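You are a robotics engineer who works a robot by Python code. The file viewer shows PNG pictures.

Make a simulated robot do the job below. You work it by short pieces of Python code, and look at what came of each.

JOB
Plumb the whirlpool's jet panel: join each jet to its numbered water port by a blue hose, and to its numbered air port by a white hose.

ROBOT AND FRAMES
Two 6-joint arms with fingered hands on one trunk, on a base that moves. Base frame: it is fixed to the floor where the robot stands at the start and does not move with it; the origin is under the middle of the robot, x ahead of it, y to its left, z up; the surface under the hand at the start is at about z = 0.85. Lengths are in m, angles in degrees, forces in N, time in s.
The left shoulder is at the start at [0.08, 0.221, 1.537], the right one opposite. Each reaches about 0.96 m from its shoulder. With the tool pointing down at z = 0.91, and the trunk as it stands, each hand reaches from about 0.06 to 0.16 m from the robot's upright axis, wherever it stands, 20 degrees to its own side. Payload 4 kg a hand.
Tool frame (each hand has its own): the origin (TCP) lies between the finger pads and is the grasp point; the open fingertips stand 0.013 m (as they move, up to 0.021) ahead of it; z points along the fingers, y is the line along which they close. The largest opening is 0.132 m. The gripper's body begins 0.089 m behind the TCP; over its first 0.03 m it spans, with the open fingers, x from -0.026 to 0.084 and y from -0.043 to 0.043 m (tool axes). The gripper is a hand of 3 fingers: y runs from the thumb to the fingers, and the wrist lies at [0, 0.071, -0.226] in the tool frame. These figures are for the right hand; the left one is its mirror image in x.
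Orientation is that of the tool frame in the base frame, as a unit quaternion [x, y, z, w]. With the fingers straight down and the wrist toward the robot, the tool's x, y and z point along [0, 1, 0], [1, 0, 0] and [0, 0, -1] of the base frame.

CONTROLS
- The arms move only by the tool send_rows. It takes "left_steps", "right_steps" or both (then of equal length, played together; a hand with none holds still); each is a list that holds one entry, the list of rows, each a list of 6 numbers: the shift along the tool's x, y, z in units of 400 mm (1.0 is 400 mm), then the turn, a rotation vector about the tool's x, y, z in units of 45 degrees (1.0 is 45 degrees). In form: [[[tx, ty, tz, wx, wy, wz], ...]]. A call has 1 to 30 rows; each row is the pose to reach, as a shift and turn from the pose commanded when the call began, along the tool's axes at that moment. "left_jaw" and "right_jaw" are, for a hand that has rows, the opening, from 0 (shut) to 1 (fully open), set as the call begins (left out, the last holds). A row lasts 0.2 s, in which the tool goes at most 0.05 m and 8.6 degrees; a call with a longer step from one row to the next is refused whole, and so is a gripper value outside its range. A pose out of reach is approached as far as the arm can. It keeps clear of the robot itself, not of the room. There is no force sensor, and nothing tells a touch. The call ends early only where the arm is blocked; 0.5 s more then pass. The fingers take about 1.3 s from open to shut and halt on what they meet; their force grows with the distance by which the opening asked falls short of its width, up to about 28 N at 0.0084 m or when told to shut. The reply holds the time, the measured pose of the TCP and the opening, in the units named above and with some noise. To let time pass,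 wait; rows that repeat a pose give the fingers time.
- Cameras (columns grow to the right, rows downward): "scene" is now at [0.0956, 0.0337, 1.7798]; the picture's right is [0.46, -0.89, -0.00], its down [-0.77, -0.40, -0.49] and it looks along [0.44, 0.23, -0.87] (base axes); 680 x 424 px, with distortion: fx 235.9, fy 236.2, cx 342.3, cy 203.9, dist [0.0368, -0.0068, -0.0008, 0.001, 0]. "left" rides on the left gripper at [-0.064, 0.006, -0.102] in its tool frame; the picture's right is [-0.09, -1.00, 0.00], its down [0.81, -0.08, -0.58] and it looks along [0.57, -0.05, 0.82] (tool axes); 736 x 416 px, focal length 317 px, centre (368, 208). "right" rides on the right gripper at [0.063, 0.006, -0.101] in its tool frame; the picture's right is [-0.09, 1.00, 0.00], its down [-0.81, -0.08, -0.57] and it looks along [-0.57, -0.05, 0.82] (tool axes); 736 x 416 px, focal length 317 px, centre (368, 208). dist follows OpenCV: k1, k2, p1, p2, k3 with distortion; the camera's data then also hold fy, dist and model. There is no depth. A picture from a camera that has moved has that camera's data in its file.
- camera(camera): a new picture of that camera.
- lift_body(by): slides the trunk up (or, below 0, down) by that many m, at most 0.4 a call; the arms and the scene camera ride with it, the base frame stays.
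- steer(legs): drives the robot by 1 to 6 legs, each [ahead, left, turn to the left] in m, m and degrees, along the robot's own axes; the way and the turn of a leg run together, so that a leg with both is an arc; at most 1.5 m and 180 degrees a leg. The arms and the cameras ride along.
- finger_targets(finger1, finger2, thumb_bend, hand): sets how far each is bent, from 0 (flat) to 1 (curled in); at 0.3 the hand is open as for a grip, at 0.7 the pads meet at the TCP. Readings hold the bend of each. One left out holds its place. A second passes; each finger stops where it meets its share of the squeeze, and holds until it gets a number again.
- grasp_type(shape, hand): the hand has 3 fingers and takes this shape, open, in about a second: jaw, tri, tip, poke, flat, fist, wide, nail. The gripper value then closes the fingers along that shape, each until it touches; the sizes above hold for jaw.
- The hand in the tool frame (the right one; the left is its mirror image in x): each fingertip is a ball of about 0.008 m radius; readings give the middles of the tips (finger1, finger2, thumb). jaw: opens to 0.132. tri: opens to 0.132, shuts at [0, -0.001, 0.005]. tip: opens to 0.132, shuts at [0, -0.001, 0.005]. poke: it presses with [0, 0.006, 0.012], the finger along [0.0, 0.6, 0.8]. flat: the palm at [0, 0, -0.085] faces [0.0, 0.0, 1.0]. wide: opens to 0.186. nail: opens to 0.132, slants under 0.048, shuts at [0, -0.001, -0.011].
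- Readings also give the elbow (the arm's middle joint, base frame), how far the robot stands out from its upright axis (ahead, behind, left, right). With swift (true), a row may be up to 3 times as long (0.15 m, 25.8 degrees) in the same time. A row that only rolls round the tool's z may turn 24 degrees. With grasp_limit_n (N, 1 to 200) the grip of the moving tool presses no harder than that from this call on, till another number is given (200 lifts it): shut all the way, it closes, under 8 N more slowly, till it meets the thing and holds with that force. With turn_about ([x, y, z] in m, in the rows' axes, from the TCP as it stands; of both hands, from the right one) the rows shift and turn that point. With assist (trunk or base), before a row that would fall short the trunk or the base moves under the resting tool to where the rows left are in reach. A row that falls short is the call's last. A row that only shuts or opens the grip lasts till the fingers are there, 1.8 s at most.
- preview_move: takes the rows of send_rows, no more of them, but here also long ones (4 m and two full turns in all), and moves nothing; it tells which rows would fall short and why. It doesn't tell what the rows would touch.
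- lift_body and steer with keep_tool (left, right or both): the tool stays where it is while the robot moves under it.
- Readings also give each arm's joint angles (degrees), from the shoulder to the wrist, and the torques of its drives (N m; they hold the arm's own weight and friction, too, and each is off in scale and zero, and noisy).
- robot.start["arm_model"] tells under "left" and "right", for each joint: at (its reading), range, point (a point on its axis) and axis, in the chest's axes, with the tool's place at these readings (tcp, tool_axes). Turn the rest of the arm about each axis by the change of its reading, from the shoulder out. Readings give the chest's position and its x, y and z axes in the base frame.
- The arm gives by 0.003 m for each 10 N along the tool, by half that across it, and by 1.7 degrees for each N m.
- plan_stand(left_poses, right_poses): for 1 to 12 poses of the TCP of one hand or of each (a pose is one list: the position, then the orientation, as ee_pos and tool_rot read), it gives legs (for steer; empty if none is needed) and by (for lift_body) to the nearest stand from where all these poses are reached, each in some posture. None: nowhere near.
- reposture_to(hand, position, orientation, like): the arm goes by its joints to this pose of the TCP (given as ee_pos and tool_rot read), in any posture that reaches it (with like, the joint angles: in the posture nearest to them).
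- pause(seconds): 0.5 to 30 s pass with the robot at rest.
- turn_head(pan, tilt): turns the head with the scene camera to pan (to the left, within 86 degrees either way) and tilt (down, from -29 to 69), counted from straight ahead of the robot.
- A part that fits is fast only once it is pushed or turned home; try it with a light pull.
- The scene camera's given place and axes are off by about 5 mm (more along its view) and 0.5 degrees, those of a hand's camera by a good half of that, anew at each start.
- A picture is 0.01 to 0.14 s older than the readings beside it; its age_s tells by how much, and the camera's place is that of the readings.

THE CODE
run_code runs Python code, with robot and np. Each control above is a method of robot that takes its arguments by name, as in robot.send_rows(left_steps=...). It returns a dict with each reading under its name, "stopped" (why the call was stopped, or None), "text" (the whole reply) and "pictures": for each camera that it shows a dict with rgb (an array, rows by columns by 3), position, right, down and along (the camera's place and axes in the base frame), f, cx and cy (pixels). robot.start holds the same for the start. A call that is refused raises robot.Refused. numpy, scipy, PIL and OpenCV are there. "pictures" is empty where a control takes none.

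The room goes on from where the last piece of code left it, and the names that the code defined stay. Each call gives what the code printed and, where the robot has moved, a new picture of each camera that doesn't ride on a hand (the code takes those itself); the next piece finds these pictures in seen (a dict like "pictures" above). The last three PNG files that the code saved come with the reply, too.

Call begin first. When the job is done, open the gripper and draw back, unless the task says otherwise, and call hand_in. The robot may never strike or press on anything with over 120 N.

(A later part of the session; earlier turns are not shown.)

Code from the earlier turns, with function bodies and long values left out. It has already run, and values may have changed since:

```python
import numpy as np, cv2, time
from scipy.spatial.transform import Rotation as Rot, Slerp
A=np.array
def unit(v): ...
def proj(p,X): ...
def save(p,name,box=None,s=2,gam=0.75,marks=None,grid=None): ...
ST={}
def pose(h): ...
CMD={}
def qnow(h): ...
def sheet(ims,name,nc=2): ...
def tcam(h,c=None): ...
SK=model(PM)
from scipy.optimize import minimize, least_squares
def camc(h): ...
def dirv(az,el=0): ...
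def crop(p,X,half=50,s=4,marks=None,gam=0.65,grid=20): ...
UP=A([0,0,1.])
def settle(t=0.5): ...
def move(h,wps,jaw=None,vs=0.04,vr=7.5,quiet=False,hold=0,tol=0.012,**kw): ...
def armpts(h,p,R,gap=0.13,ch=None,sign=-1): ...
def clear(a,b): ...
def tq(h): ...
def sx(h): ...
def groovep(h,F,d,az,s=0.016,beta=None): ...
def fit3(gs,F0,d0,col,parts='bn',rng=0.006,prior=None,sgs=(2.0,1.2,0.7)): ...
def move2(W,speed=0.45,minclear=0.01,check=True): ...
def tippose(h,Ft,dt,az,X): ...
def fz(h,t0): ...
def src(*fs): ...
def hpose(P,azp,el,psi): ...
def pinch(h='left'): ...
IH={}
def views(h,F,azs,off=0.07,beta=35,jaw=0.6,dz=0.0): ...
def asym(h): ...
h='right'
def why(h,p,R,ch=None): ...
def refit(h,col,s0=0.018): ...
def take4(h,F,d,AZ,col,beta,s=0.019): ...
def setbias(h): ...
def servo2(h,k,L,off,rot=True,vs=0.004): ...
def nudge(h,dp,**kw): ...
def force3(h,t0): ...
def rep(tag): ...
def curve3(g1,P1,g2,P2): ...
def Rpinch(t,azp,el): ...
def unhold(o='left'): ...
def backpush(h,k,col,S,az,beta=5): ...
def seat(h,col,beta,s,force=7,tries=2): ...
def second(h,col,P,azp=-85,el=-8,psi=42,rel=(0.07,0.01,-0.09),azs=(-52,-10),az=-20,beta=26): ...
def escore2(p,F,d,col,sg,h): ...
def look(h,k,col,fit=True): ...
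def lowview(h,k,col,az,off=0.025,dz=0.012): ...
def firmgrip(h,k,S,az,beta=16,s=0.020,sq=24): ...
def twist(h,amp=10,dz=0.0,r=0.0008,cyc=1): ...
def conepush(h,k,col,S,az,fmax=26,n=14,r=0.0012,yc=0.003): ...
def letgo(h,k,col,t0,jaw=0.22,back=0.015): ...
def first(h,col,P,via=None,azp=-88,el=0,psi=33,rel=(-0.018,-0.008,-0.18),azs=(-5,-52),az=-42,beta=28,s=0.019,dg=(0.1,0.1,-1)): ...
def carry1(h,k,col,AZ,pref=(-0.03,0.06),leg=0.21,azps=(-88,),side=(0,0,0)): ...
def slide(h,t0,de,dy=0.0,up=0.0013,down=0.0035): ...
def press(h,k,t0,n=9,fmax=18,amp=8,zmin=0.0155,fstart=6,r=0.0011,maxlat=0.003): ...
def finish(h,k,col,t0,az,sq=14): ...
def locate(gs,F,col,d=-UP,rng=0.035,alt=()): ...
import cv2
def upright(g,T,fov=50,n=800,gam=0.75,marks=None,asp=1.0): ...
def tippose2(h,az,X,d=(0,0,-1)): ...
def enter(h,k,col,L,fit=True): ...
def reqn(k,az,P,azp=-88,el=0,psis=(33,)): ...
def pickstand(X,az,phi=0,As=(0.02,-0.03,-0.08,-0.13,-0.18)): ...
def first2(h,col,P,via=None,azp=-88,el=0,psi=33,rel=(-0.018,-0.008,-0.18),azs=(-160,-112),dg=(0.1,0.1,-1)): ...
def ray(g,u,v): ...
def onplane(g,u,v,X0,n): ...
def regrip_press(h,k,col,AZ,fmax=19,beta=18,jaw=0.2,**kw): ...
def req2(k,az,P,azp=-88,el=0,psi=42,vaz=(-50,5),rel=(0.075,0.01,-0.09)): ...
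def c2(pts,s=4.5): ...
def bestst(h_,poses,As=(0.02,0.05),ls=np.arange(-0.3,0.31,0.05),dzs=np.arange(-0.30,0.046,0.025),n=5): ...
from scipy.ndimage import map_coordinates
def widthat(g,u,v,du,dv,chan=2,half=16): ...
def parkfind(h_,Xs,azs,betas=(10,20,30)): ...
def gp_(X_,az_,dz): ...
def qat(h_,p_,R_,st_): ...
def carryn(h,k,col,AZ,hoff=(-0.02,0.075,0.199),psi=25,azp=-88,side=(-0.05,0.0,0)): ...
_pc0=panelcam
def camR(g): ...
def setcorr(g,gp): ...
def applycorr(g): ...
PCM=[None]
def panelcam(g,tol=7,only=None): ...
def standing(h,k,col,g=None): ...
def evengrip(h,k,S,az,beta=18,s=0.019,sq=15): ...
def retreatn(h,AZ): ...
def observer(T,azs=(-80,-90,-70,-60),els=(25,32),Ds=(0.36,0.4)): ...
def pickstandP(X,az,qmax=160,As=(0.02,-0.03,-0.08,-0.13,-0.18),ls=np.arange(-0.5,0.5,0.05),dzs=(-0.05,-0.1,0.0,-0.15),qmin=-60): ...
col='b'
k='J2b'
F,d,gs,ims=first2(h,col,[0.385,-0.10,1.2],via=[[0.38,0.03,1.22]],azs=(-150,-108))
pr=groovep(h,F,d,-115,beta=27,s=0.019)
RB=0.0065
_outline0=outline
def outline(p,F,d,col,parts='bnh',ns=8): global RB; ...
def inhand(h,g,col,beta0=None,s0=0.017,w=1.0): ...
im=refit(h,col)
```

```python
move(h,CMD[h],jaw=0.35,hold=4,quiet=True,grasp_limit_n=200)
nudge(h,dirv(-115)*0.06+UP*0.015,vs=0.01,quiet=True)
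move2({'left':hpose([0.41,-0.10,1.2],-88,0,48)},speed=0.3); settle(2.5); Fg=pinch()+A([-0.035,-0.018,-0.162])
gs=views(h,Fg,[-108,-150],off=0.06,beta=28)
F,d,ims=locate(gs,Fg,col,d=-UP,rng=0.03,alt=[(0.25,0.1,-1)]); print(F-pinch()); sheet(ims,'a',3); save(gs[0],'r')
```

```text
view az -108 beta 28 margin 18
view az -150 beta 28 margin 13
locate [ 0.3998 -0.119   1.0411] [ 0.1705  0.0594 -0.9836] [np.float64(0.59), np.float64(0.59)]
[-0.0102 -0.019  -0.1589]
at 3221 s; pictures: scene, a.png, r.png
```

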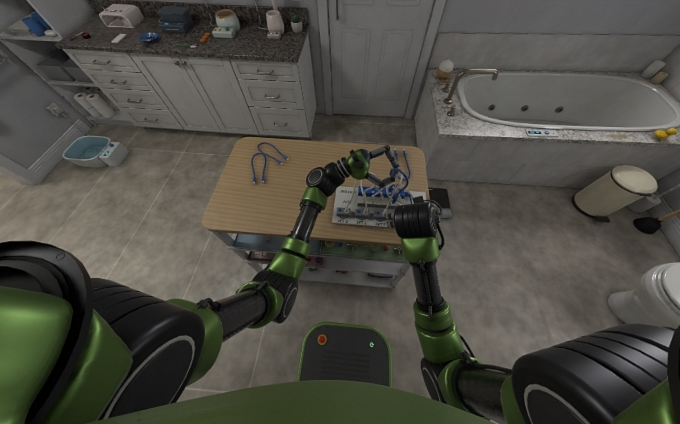

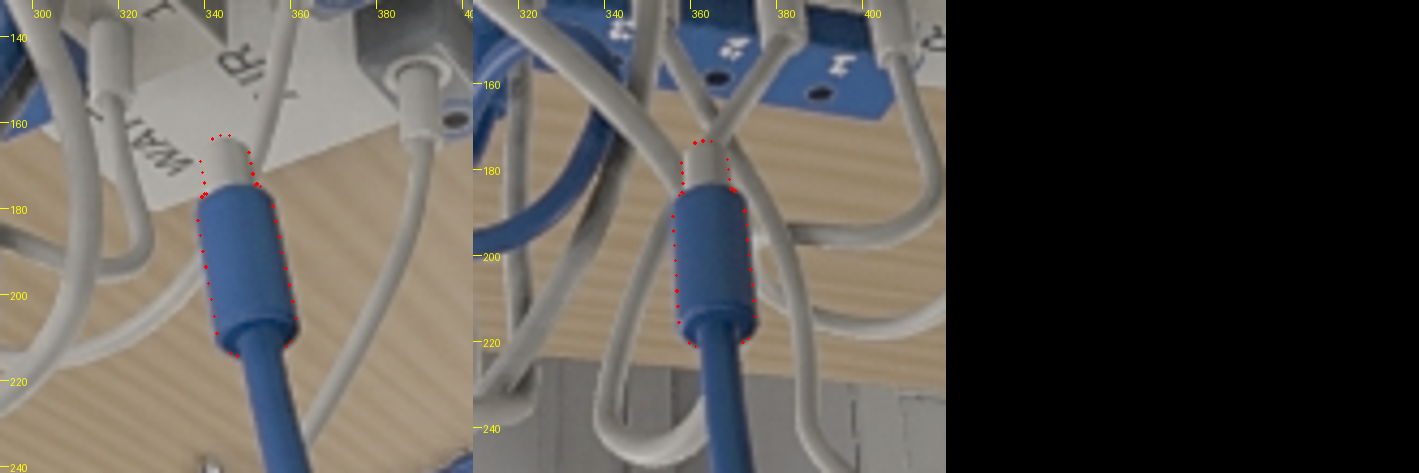

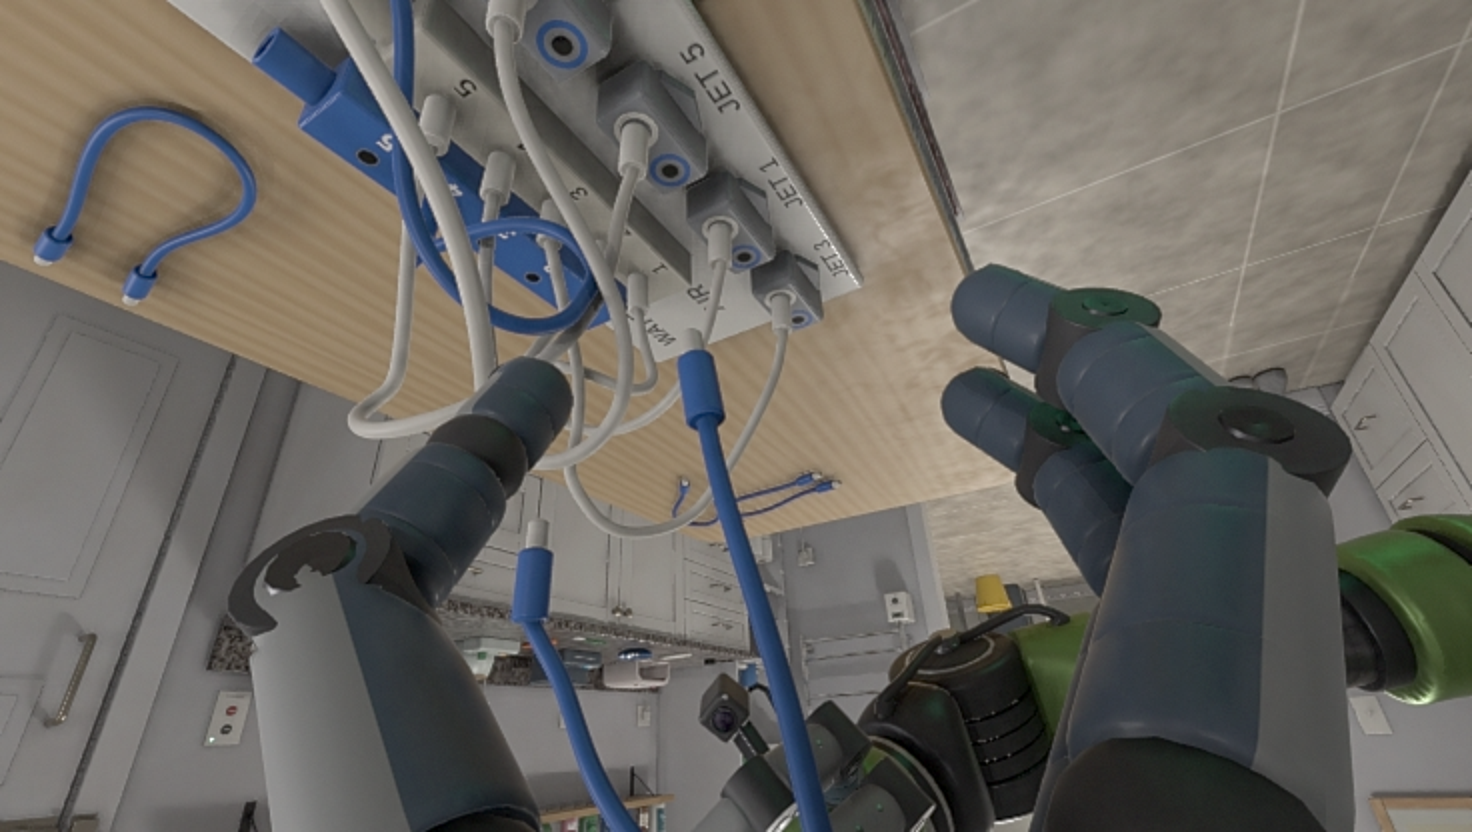

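```python
dv=A([-0.02,0,0]); move2({'left':(CMD['left'][0]+dv,CMD['left'][1]),h:(CMD[h][0]+dv,CMD[h][1])},speed=0.25); settle(1.5); F=F+dv
pr=groovep(h,F,d,-138,beta=27,s=0.019); cl=clear(armpts('left',*CMD['left'],0.0),armpts(h,*pr,0.04)); print(why(h,*pr),cl)
if cl>0.008:
    ims=take4(h,F,d,-138,col,27); sheet([i.resize((440,440)) for i in ims],'a',3); print(IH[h])
```

```text
18e  0.048512576281531286
take: shift [-0.6  1.1  1.3] depth diff 0.8 sc 0.59
seat: s 20.0 y -1.2 beta 28 sc 0.53
seat: s 19.5 y -1.3 beta 27 sc 0.52
[[0.0123, 0.0104, 0.0057], [-0.0113, 0.007, 0.0043], [-0.0001, -0.0115, 0.0032]] asym 3.4
inhand Ft [ 7.2  0.3 22.5] beta 20.7 s 19.4 sc 0.45
(array([0.0072, 0.0003, 0.0225]), array([ 0.3518, -0.0955,  0.9312]))
at 3237 s; pictures: scene, a.png
```

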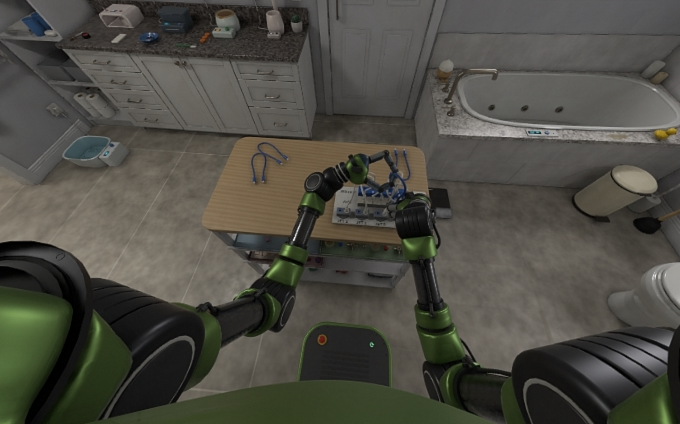

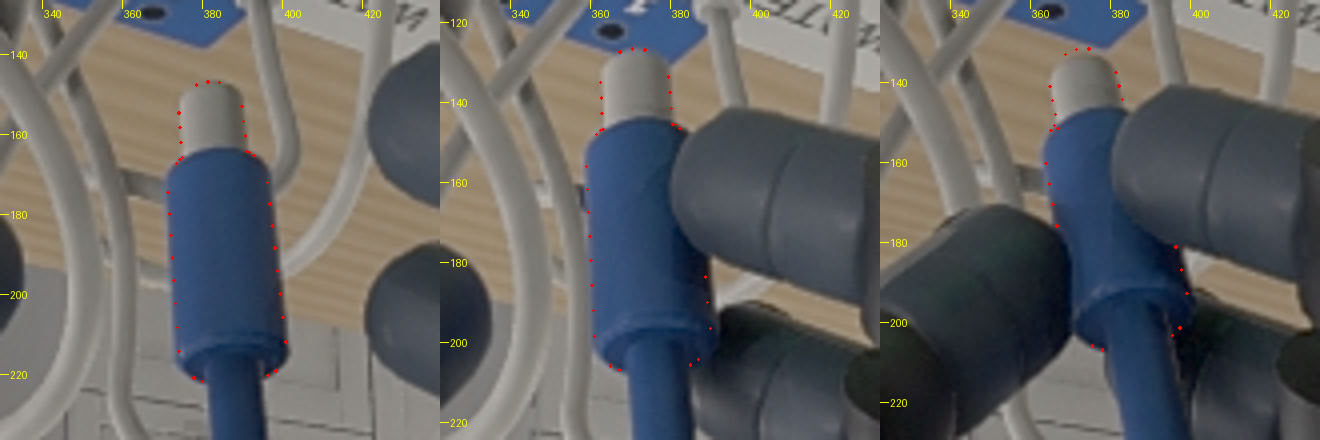

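```python
AZ=-124
def carryn(h,k,col,AZ,hoff=(-0.02,0.075,0.199),psi=25,azp=-88,side=(-0.05,0.0,0),hi=0.02,line=True):
    pr=tippose(h,*IH[h],AZ,SK[k]+UP*hi); pl=hpose(SK[k]+UP*(0.006+hi)+A(hoff),azp,0,psi); side=A(side)
    print(why(h,*pr),why('left',*pl),'clear %.3f'%clear(armpts('left',*pl,0.0),armpts(h,*pr,0.03)))
    move2({h:[(pr[0]+UP*0.08+side*1.2,pr[1]),(pr[0]+UP*0.005+side,pr[1])],'left':[(pl[0]+UP*0.08+side*1.1,pl[1]),(pl[0]+UP*0.005+side*0.9,pl[1])]},speed=0.4); settle(0.5)
    i0=refit(h,col)
    move2({h:pr,'left':pl},speed=0.25); settle(0.7); save(camc(h),'r')
    setbias(h); L=look(h,k,col); print('asym %.1f'%(asym(h)*1000)); return L,[i0,L['im']]
L,ims=carryn(h,k,col,AZ,hoff=(-0.02,0.07,0.19),psi=36,side=(-0.07,0.01,0),hi=0.016); sheet(ims,'a',3)
```

```text
32e    33r  clear 0.055
inhand Ft [ 6.4 -1.  22.4] beta 18.7 s 18.7 sc 0.41
J2b n=1 tip [ 1.2 -1.2 19.6] tilt [ 7.7 -1.6] beta 18.0 Ft [ 6.1 -0.8 22.3] sc 0.42
asym 3.4
at 3244 s; pictures: scene, r.png, a.png
```

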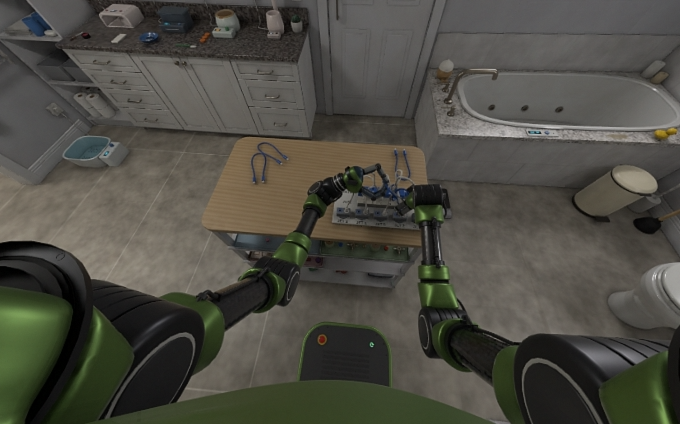

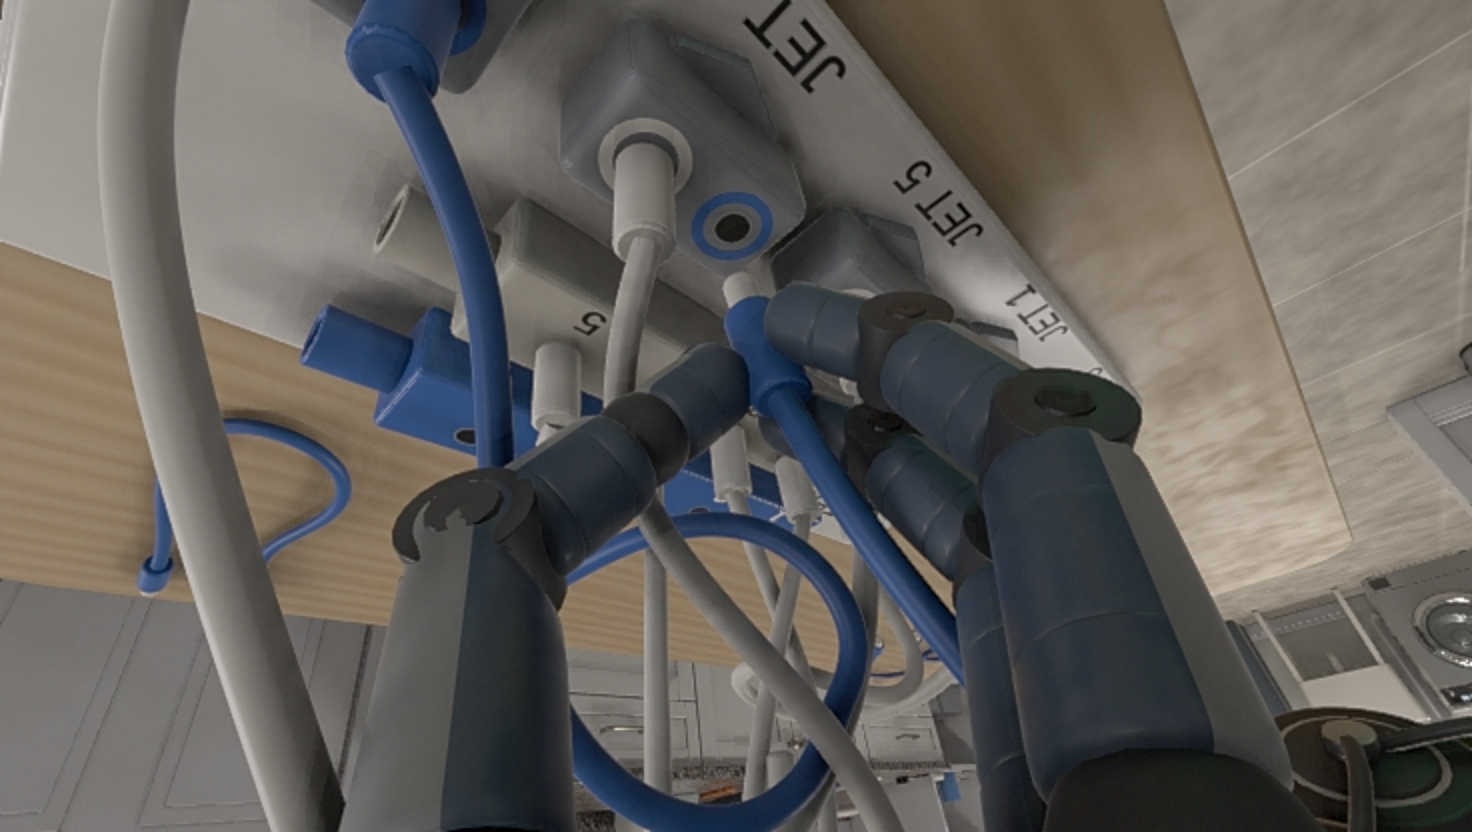

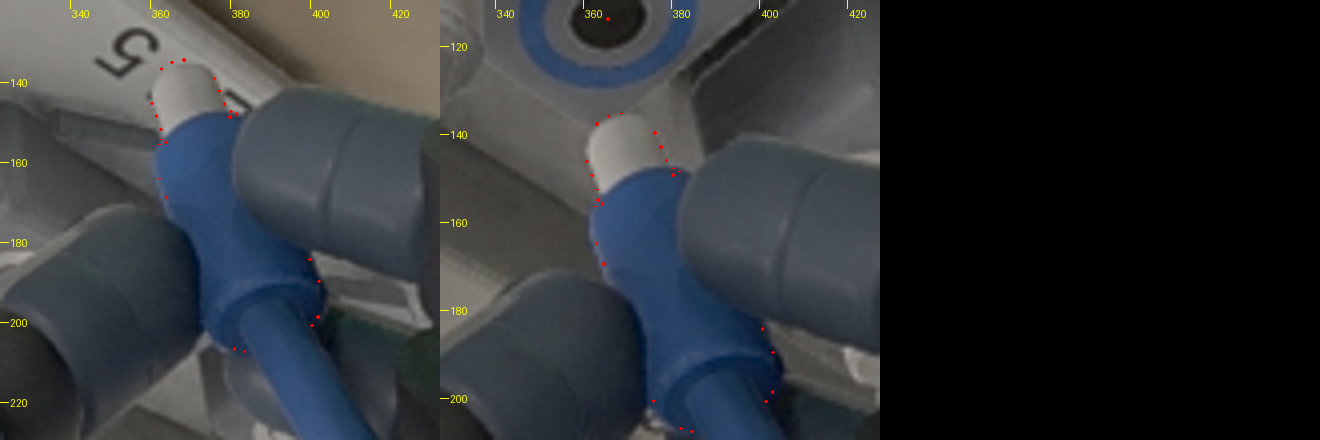

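```python
def panelcam(g,tol=7,only=None):
    g1=applycorr(g); gp,o,e=_pc0(g1,tol,only)
    if len(o)<4:
        g2,o2,e2=_pc0(g1,13,only)
        if len(o2)>len(o) and (len(o2)>=3 or len(o)==0 and TGT[0] in dict(o2)): gp,o,e=g2,o2,e2
    if len(o)>=4 or TGT[0] in dict(o): setcorr(g,gp)
    return gp,o,e
TGT=[k]
move2({'left':(CMD['left'][0]+A([0.02,-0.015,0.0]),CMD['left'][1])},speed=0.25); settle(0.5)
L=look(h,k,col); servo2(h,k,L,UP*0.010); L=look(h,k,col); i0=L['im']; servo2(h,k,L,UP*0.008); L=look(h,k,col,fit=False)
sheet([i0,L['im']],'a',3); save(camc(h),'r'); print(asym(h),PCM[0]['dp']*1000)
```

```text
J2b n=1 tip [ 1.3 -1.  19.5] tilt [ 8.1 -1.3] beta 17.5 Ft [ 6.  -0.7 22.3] sc 0.43
J2b n=2 tip [ 2.2  1.9 11.9] tilt [ 0.2 -1.4] beta 18.6 Ft [ 6.2 -0.4 21.9] sc 0.46
J2b n=3 tip [0.2 1.1 8.6] tilt [0.2 0.2] beta 18.6 Ft [ 6.2 -0.4 21.9] sc 0.00
0.0033999999999999994 [ 1.5191  3.1867 -0.9383]
at 3254 s; pictures: scene, a.png, r.png
```

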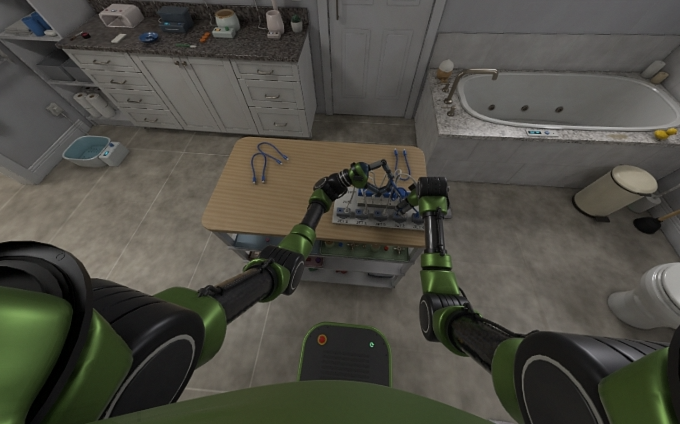

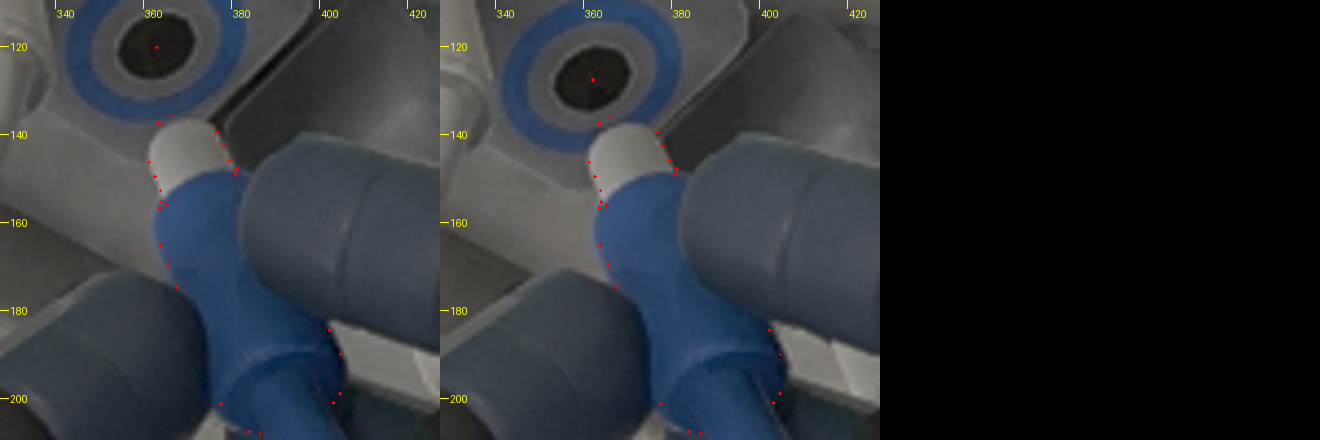

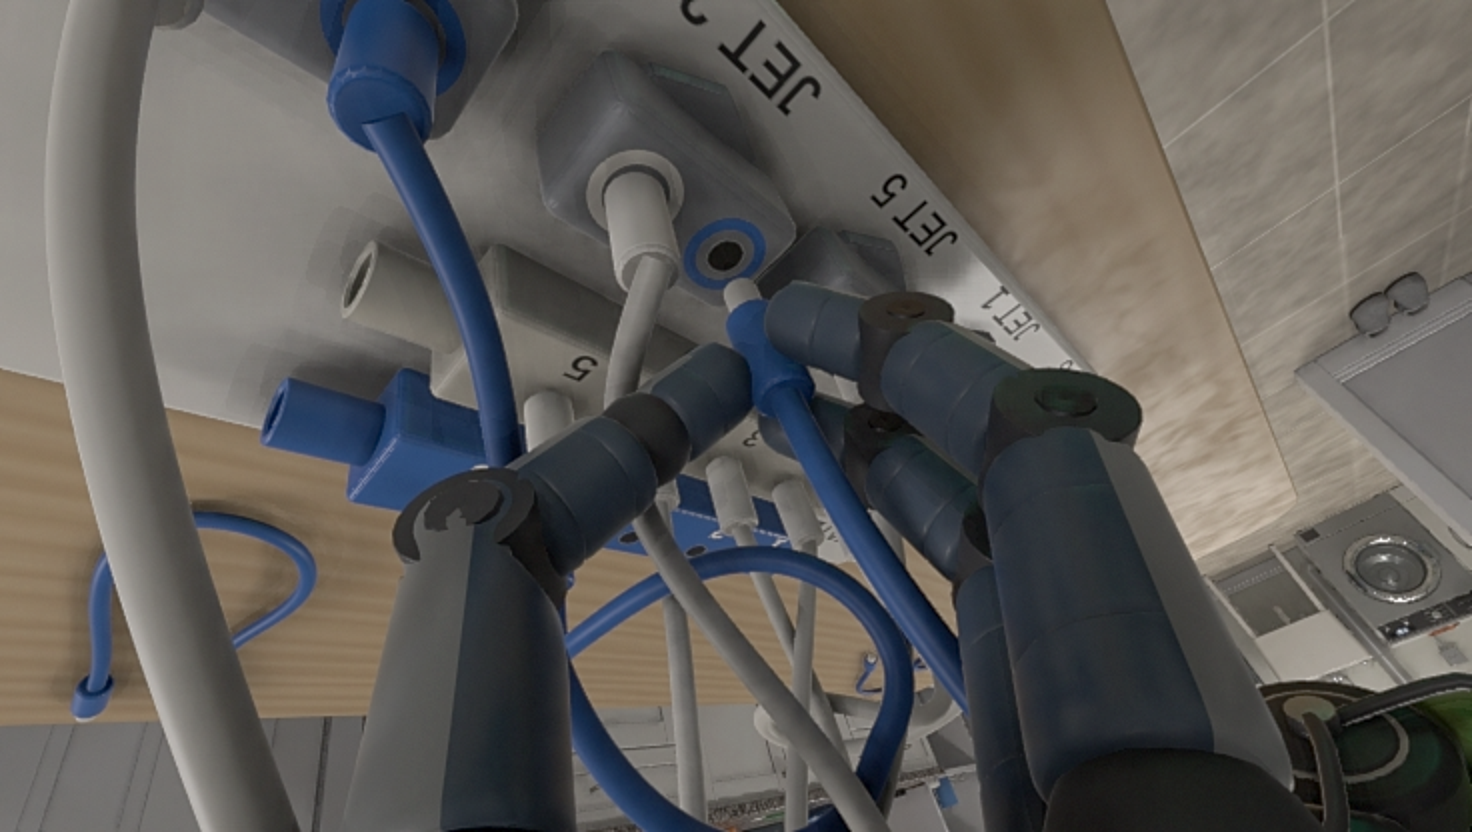

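```python
def trim(h,dbeta=0,dty=0,dy=0,ds=0):
    Ft,dt=IH[h]; b=np.arctan2(dt[0],dt[2])+np.radians(dbeta)*sx(h); ty=dt[1]/np.hypot(dt[0],dt[2])+np.radians(dty); s0=(Ft[2]-.0044)/dt[2]; M0=Ft-dt*s0
    d_=unit([np.sin(b),ty,np.cos(b)]); IH[h]=(M0+A([0,dy/1000,0])+d_*(s0+ds/1000),d_)
trim(h,dbeta=-1.5); L=look(h,k,col,fit=False); i0=L['im']
t0,i2=enter(h,k,col,L,fit=False); sheet([i.resize((400,400)) for i in [i0]+i2],'a',3); save(camc(h),'r')
```

```text
J2b n=3 tip [0.6 1.9 8.4] tilt [1.  1.5] beta 17.1 Ft [ 5.8 -0.4 22.1] sc 0.00
J2b n=1* tip [-0.7 -2.5  3.3] tilt [1.1 1.6] beta 17.1 Ft [ 5.8 -0.4 22.1] sc 0.00
J2b n=1* tip [-0.1 -0.5  1.1] tilt [1.1 1.5] beta 17.1 Ft [ 5.8 -0.4 22.1] sc 0.00
forces [-1.1 -1.4  0.2  0.2]
at 3266 s; pictures: scene, a.png, r.png
```

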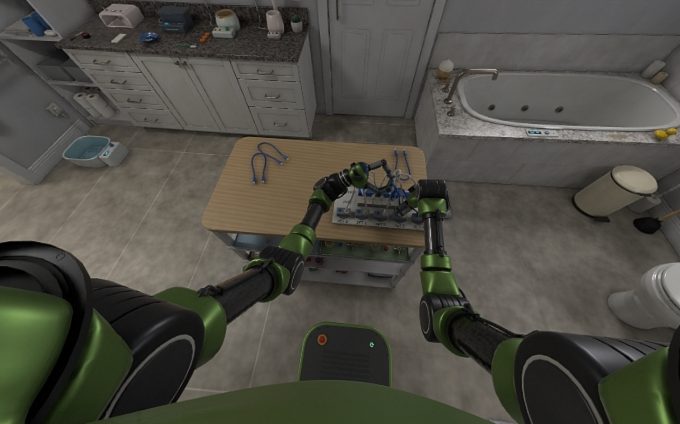

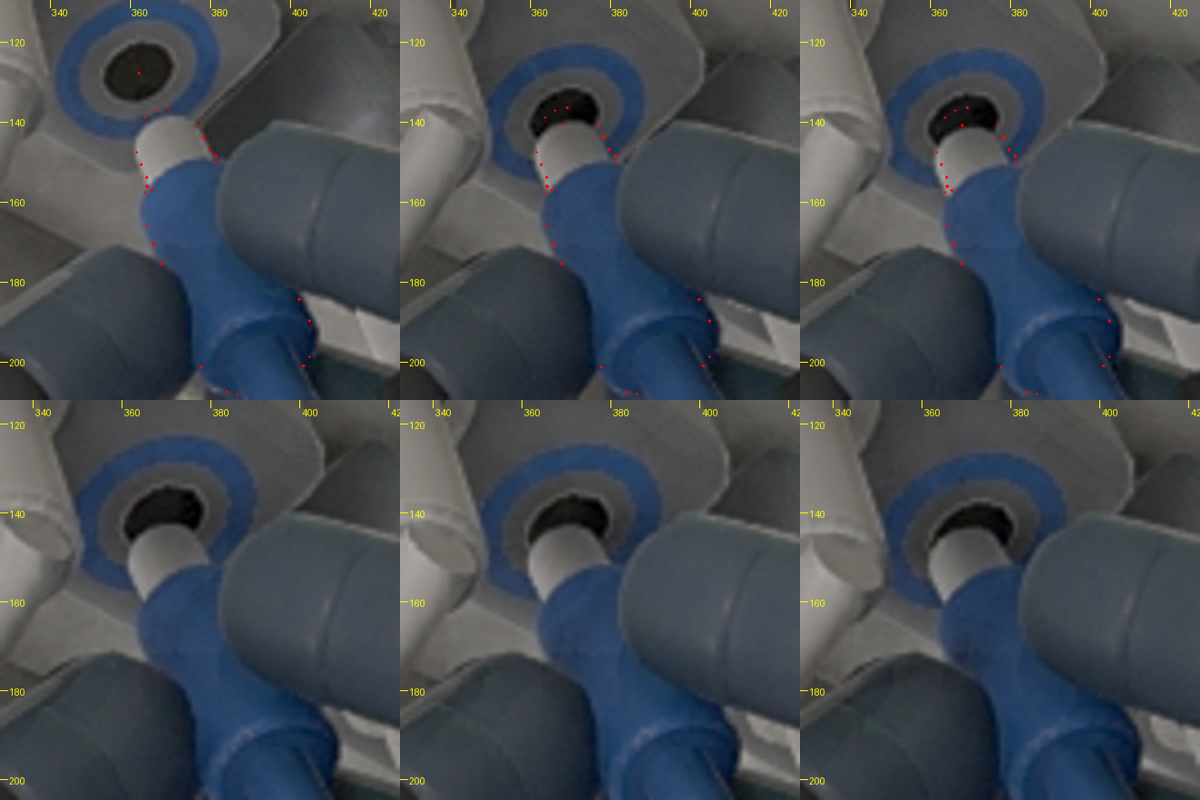

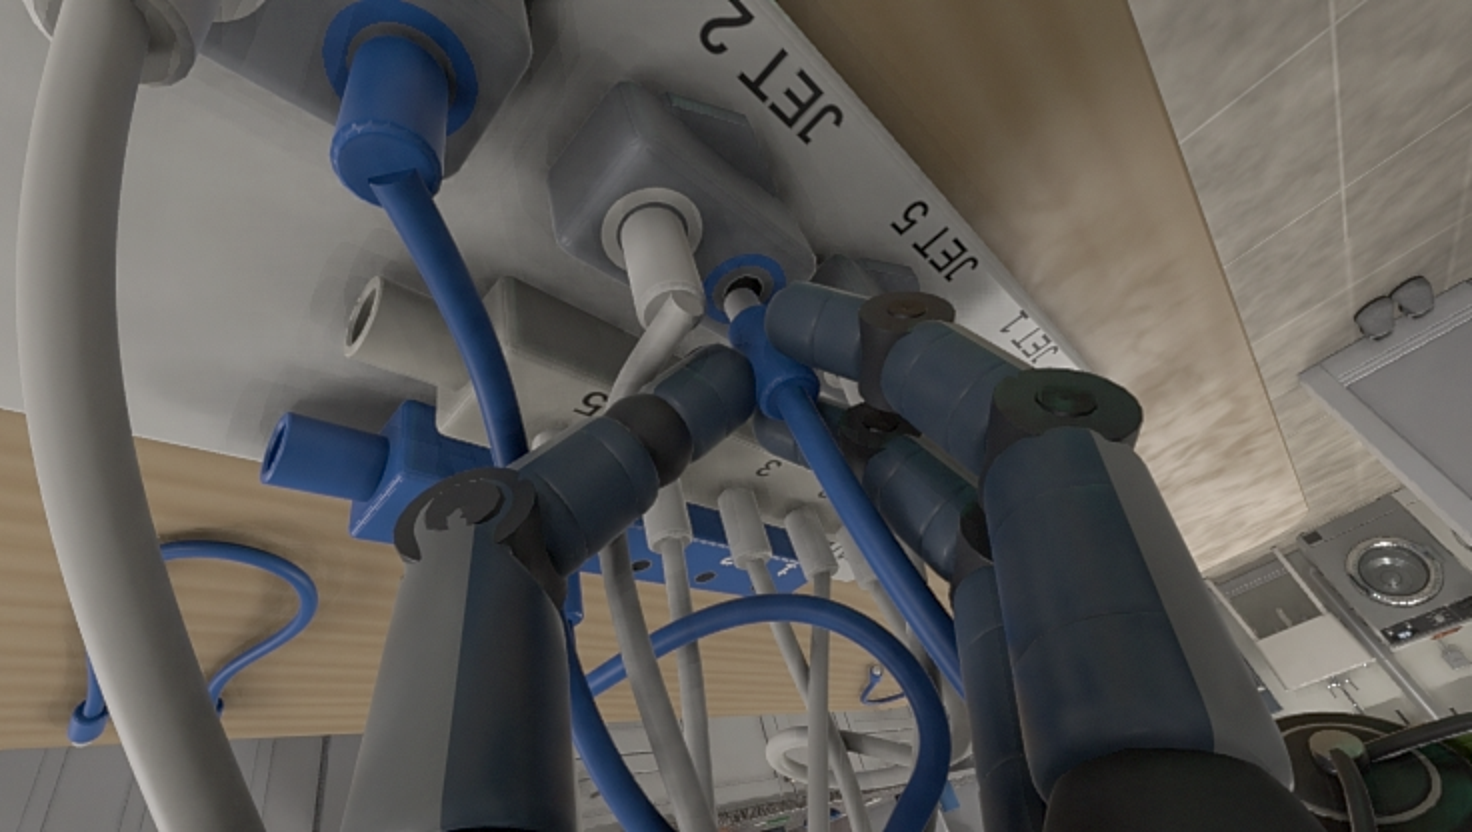

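```python
im=refit(h,col); setbias(h); L=look(h,k,col,fit=False); print('asym',asym(h),'z',(pose(h)[0][2]-SK[k][2])*1000,'lag',(pose(h)[0]-CMD[h][0])*1000,fz(h,t0),force3(h,t0)); sheet([im,L['im']],'a',3)
```

```text
inhand Ft [ 3.3 -0.2 21.5] beta 10.0 s 16.7 sc 0.37
J2b n=2* tip [ 2.5  0.5 -1.3] tilt [7.  5.8] beta 10.0 Ft [ 3.3 -0.2 21.5] sc 0.00
asym 0.0042 z 29.861325849644405 lag [ 0.7821 -0.365   5.8456] 0.19271578896574876 [ 0.2927  0.7129 -0.1675]
at 3266 s; pictures: a.png
```

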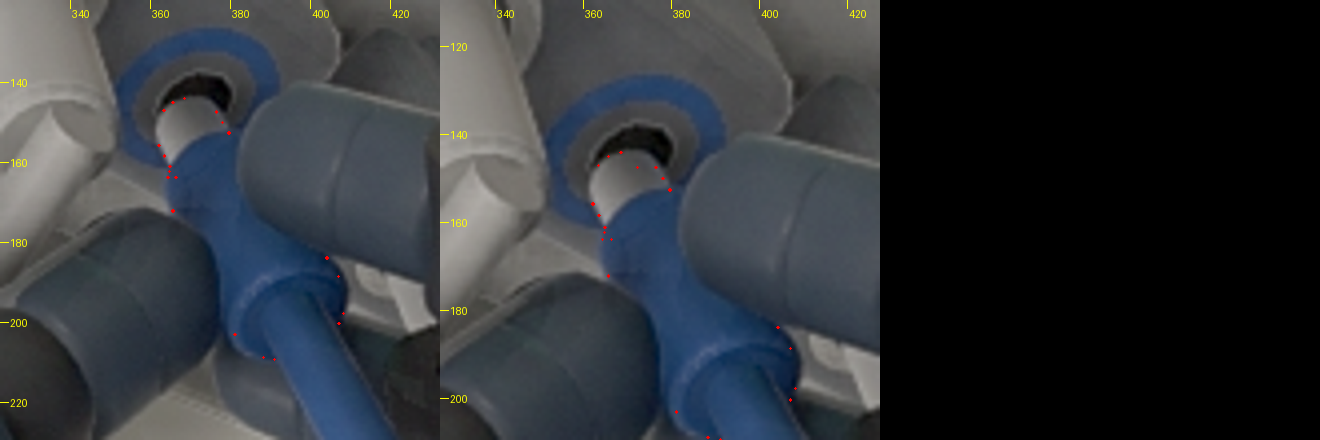

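```python
print(qnow(h).round(1),why(h,*CMD[h]),'dtq',(tq(h)-t0).round(2)); print({k_:v for k_,v in ST.items() if k_ in('stopped',) or 'reach' in k_ or 'short' in k_})
print(np.degrees((pose(h)[1]*CMD[h][1].inv()).as_rotvec()).round(2))
for i in range(3):
    nudge(h,[0,0,0.003],vs=0.002,quiet=True); settle(); print('lag',((pose(h)[0]-CMD[h][0])*1000).round(1),'z %.1f'%((pose(h)[0][2]-SK[k][2])*1000),'dtq',(tq(h)-t0).round(2),'fz %.1f'%fz(h,t0))
save(camc(h),'r')
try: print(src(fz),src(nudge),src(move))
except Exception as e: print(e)
```

```text
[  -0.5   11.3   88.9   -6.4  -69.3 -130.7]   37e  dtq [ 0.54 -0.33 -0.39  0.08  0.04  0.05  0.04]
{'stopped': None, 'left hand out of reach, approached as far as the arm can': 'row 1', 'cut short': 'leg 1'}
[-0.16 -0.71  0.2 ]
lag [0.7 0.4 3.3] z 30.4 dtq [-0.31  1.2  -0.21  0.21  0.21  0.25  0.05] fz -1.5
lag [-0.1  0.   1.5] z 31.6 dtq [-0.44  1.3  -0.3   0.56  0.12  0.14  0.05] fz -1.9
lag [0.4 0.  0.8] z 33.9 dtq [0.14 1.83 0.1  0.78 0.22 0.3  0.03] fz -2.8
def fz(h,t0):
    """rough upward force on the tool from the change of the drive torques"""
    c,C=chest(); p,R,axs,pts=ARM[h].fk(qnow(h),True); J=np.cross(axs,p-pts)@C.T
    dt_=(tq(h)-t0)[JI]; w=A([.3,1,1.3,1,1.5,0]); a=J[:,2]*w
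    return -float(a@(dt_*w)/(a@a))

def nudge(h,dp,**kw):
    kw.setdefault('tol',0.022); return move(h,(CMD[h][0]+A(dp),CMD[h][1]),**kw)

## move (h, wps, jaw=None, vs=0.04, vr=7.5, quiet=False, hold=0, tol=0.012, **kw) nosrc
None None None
at 3270 s; pictures: scene, r.png
```

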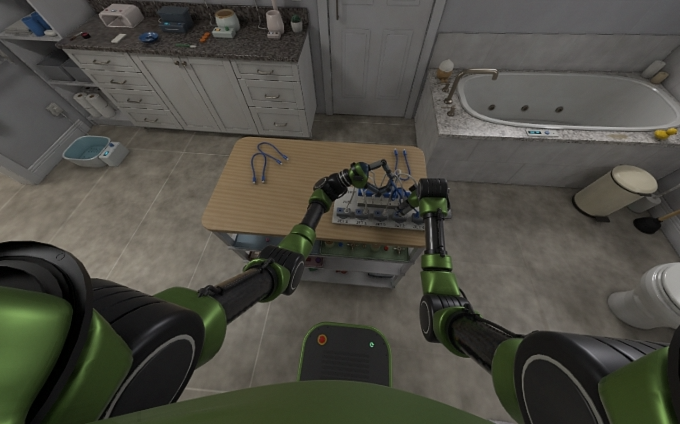

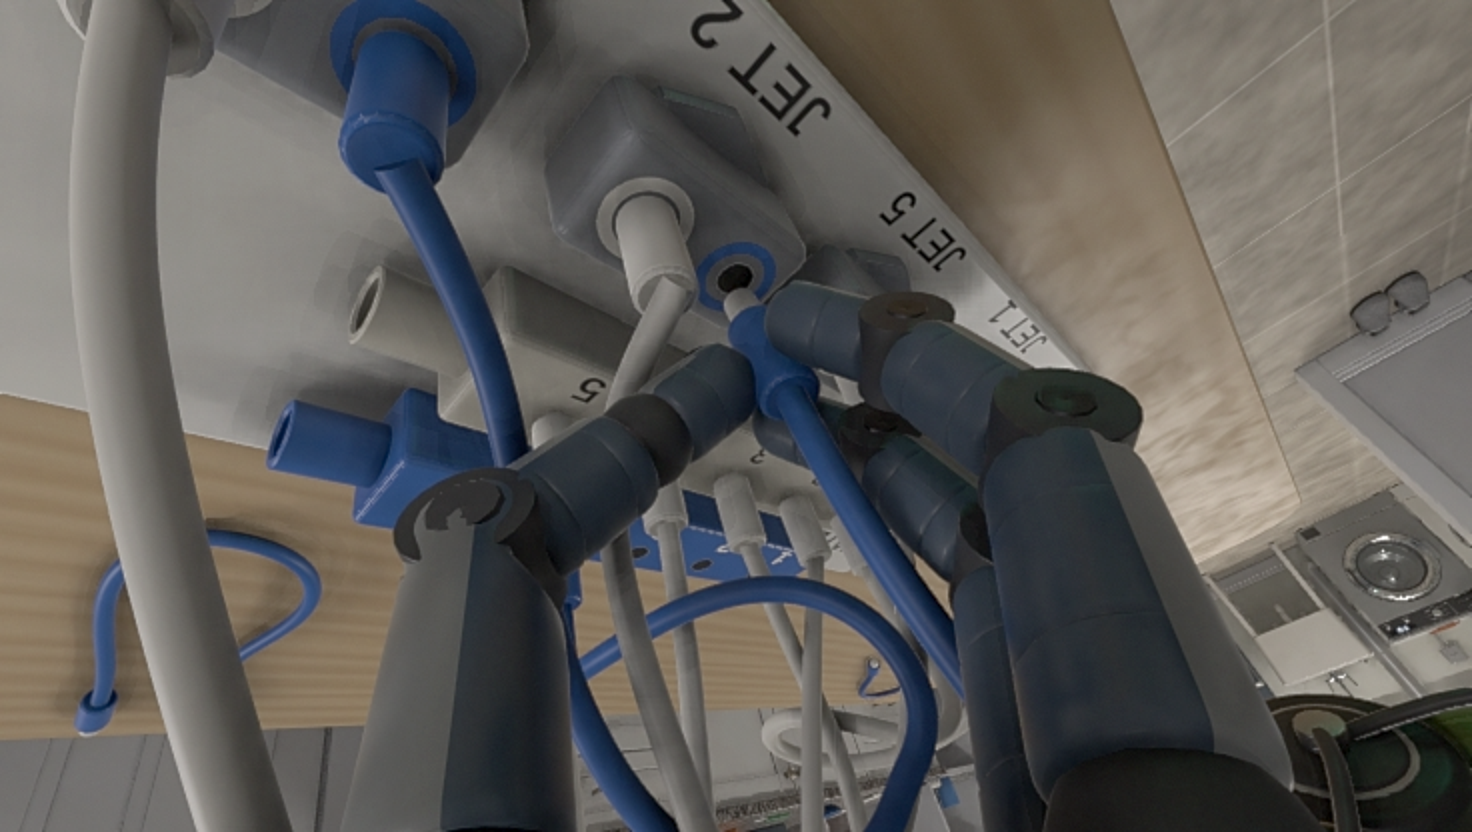

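```python
_fz0=fz
def lagz(h): return (pose(h)[0][2]-CMD[h][0][2])*1000
def fz(h,t0): return max(_fz0(h,t0),(lagz(h)-1.2)/0.6)
im=refit(h,col); setbias(h); L=look(h,k,col,fit=False)
L2=dict(L); L2['d']=unit(L['d']*0.7+(-UP)*0.3)   # correct 70% of the tilt
servo2(h,k,L2,UP*0.007); L=look(h,k,col); i1=L['im']; print(asym(h))
sheet([im,i1],'a',3); save(camc(h),'r')
```

```text
inhand Ft [ 3.3 -0.3 21.5] beta 10.5 s 16.8 sc 0.42
J2b n=2 tip [2.1 1.8 4.1] tilt [6.2 5.8] beta 10.5 Ft [ 3.3 -0.3 21.5] sc 0.00
J2b n=0* tip [-1.1 -0.6  9. ] tilt [1.8 0.6] beta 11.7 Ft [ 3.7 -0.3 21.7] sc 0.39
0.0042
at 3272 s; pictures: scene, a.png, r.png
```

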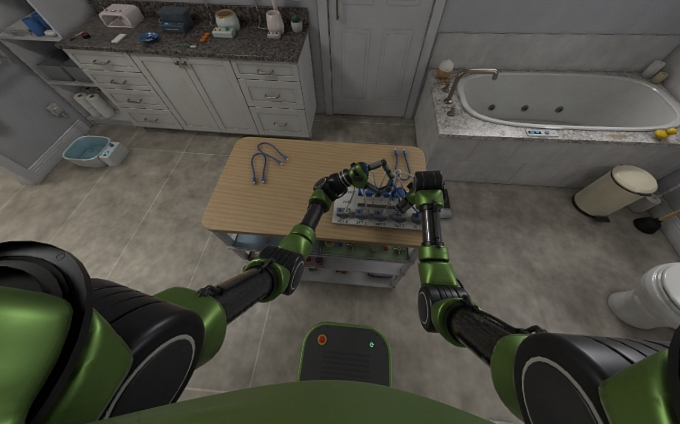

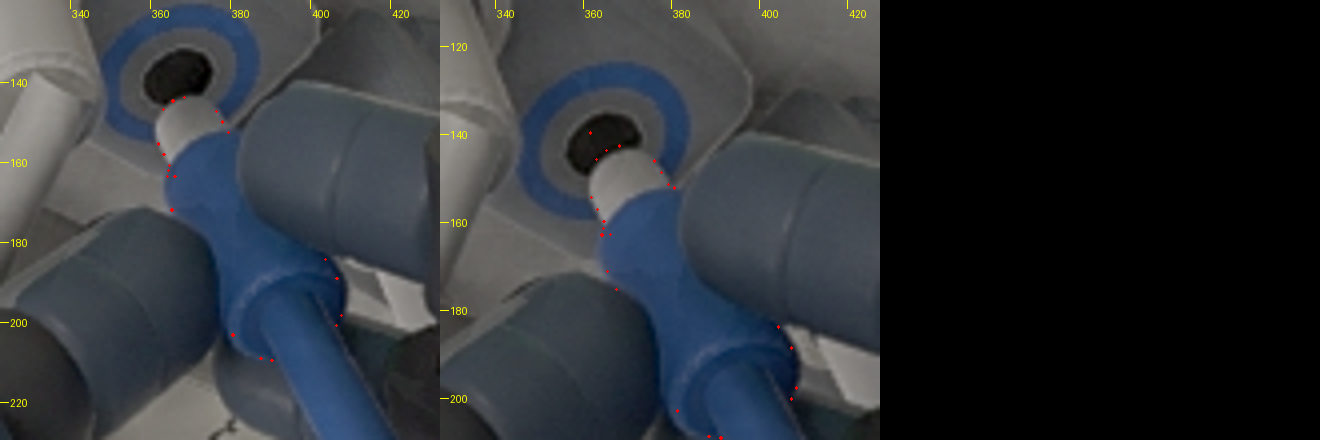

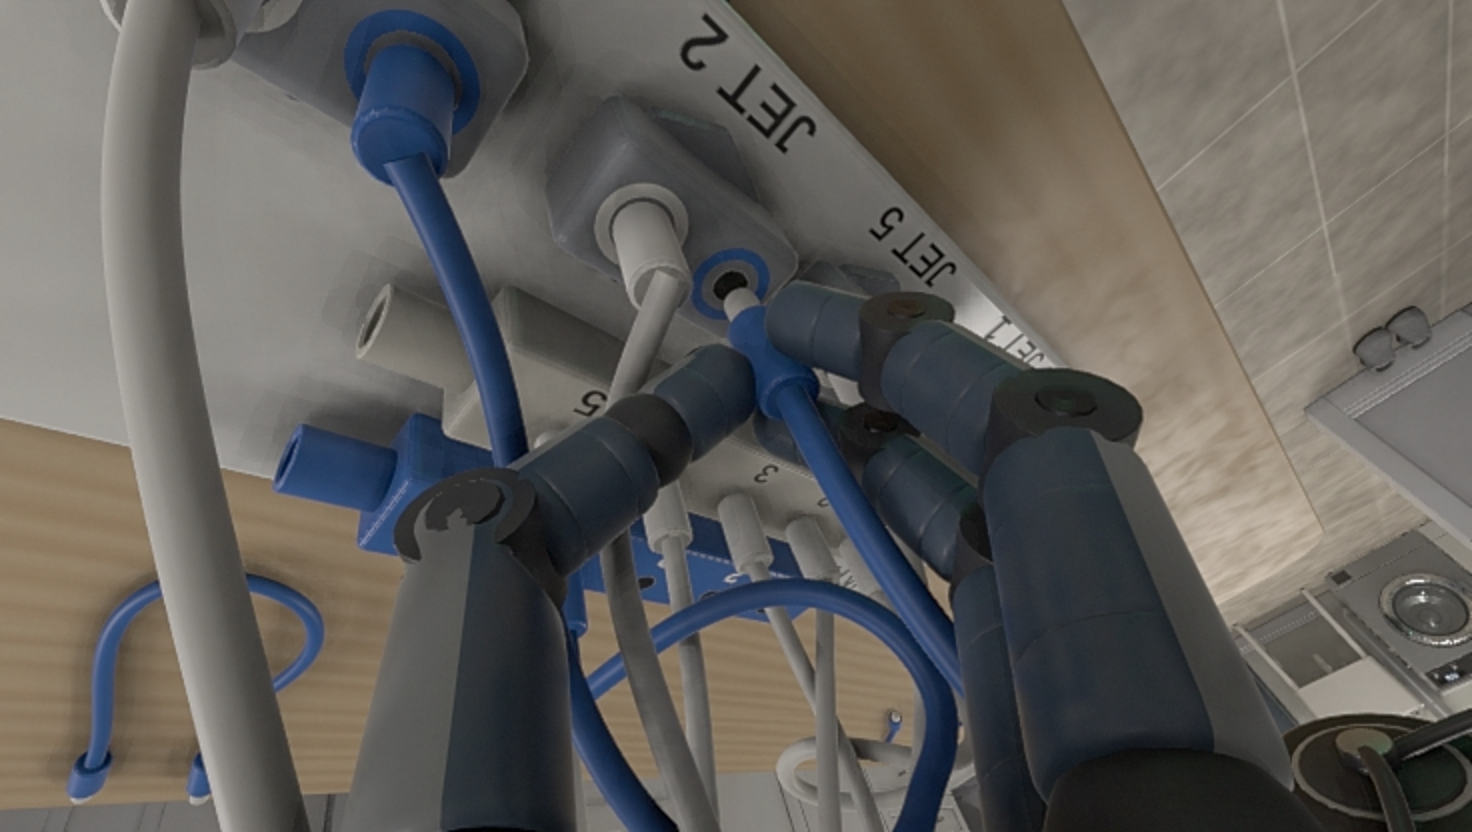

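```python
from scipy.optimize import least_squares
RING=[0.0080,0.0108]
def ringobs(gp,rng=4.5,keys=None):
    I=gp['rgb'].astype(np.float32); Bn=cv2.GaussianBlur((I[...,2]-I[...,0])/(I.mean(2)+15),(0,0),0.6); Lm=cv2.GaussianBlur(np.log(I.mean(2)+8),(0,0),0.6); out=[]
    t=np.linspace(-rng,rng,int(rng*8)+1); th=np.radians(np.arange(0,360,12)); E=np.c_[np.cos(th),np.sin(th),0*th]
    for k_ in (keys or [k_ for k_ in SK if k_[0]=='J']):
        w=SK[k_]-A(gp['position'])
        if w@A(gp['along'])<0.05 or np.linalg.norm(w)>0.2: continue
        im=Bn if k_[-1]=='b' else Lm; thr=0.07 if k_[-1]=='b' else 0.045
        for j,r in enumerate(RING):
            P=SK[k_]+E*r; uv=proj(gp,P); T_=proj(gp,P+np.c_[-E[:,1],E[:,0],0*th]*1e-4)-uv; N=np.c_[T_[:,1],-T_[:,0]]; N/=np.linalg.norm(N,axis=1)[:,None]
            N*=np.sign(((proj(gp,P+E*1e-4)-uv)*N).sum(1))[:,None]; mid=proj(gp,SK[k_]+E*np.mean(RING)); out_=proj(gp,SK[k_]+E*(RING[1]+0.0012 if j else RING[0]-0.0011))
            for i in range(len(th)):
                if not(8<uv[i,0]<728 and 8<uv[i,1]<408): continue
                S_=uv[i]+t[:,None]*N[i]; gr=np.gradient(map_coordinates(im,[S_[:,1],S_[:,0]],order=1),t)*(1 if j==0 else -1); m=int(np.argmax(gr))
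                if m in(0,len(t)-1) or gr[m]<thr: continue
                sh=t[m]*N[i]; a=mid[i]+sh; b=out_[i]+sh; bn=map_coordinates(Bn,[[a[1],b[1]],[a[0],b[0]]],order=1); lm=map_coordinates(Lm,[[a[1],b[1]],[a[0],b[0]]],order=1)
                ok=(bn[0]>0.35 and abs(bn[1])<0.2) if k_[-1]=='b' else (bn[0]<0.02 and -0.04<bn[1]<0.12 and lm[0]-lm[1]>0.15)
                if ok: out.append((k_,j,E[i],S_[m],N[i]))
    return out
def shiftcam(g,x):
    g2=dict(g); R=Rot.from_rotvec(x[3:6]).as_matrix()@camR(g); g2.update(position=A(g['position'])+x[:3],right=R[:,0],down=R[:,1],along=R[:,2]); return g2
def ringcam(g,gp,holes=(),free=False):
    """g: raw camera (prior), gp: start; refine on ring edges and holes"""
    x=np.r_[A(gp['position'])-A(g['position']),Rot.from_matrix(camR(gp)@camR(g).T).as_rotvec(),0,0]
    for rng in(4.5,2.5,1.8):
        ob=ringobs(shiftcam(g,x),rng)
        if len(ob)<12: return gp,0,None
        C=A([SK[o[0]] for o in ob]); J=A([o[1] for o in ob]); E=A([o[2] for o in ob]); UV=A([o[3] for o in ob]); N=A([o[4] for o in ob])
        def res(x):
            c=shiftcam(g,x); r=A(RING)[J]+(x[6:8][J] if free else 0); e=((proj(c,C+E*r[:,None])-UV)*N).sum(1)
            hh=[2.0*(proj(c,SK[k_])-uv_) for k_,uv_ in holes]
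            return np.r_[e,np.ravel(hh),x[:3]/A([0.003,0.003,0.0015])*0.7,x[3:6]/0.007*0.7,x[6:8]/0.01]
        r=least_squares(res,x,x_scale=0.001,loss='soft_l1',f_scale=0.5); x=r.x
    e=r.fun[:len(ob)]
    if free: print('radii',A(RING)+x[6:8])
    from collections import Counter
    return shiftcam(g,x),int((np.abs(e)<0.8).sum()),dict(Counter(o[0] for o,e_ in zip(ob,e) if abs(e_)<0.8),rms=round(float(np.sqrt(np.median(e**2))),2))
g=camc(h); g0=applycorr(g)
for it in range(2):
    gp,n_,info=ringcam(g,g0,free=True); print(n_,info,(A(gp['position'])-A(g['position']))*1000,proj(gp,SK[k])); g0=gp
th=np.radians(np.arange(0,360,15)); E=np.c_[np.cos(th),np.sin(th),0*th]
mk=np.vstack([proj(gp,SK[k_]+E*r_) for k_ in('J2b','J2w','J4b') for r_ in RING])
sheet([crop(gp,SK[k],45,5,mk),crop(gp,SK['J2w'],45,5,mk),crop(gp,SK['J4b'],45,5,mk)],'a',3)
```

```text
radii [0.0075 0.0105]
95 {'J5w': 2, 'J2b': 46, 'J2w': 23, 'J4b': 21, 'J4w': 3, 'rms': 0.16} [0.3678 2.2576 0.2961] [364.5637 142.424 ]
radii [0.0075 0.0105]
96 {'J5w': 2, 'J2b': 47, 'J2w': 23, 'J4b': 21, 'J4w': 3, 'rms': 0.15} [0.4276 2.1934 0.2981] [364.5468 142.4057]
at 3272 s; pictures: a.png
```

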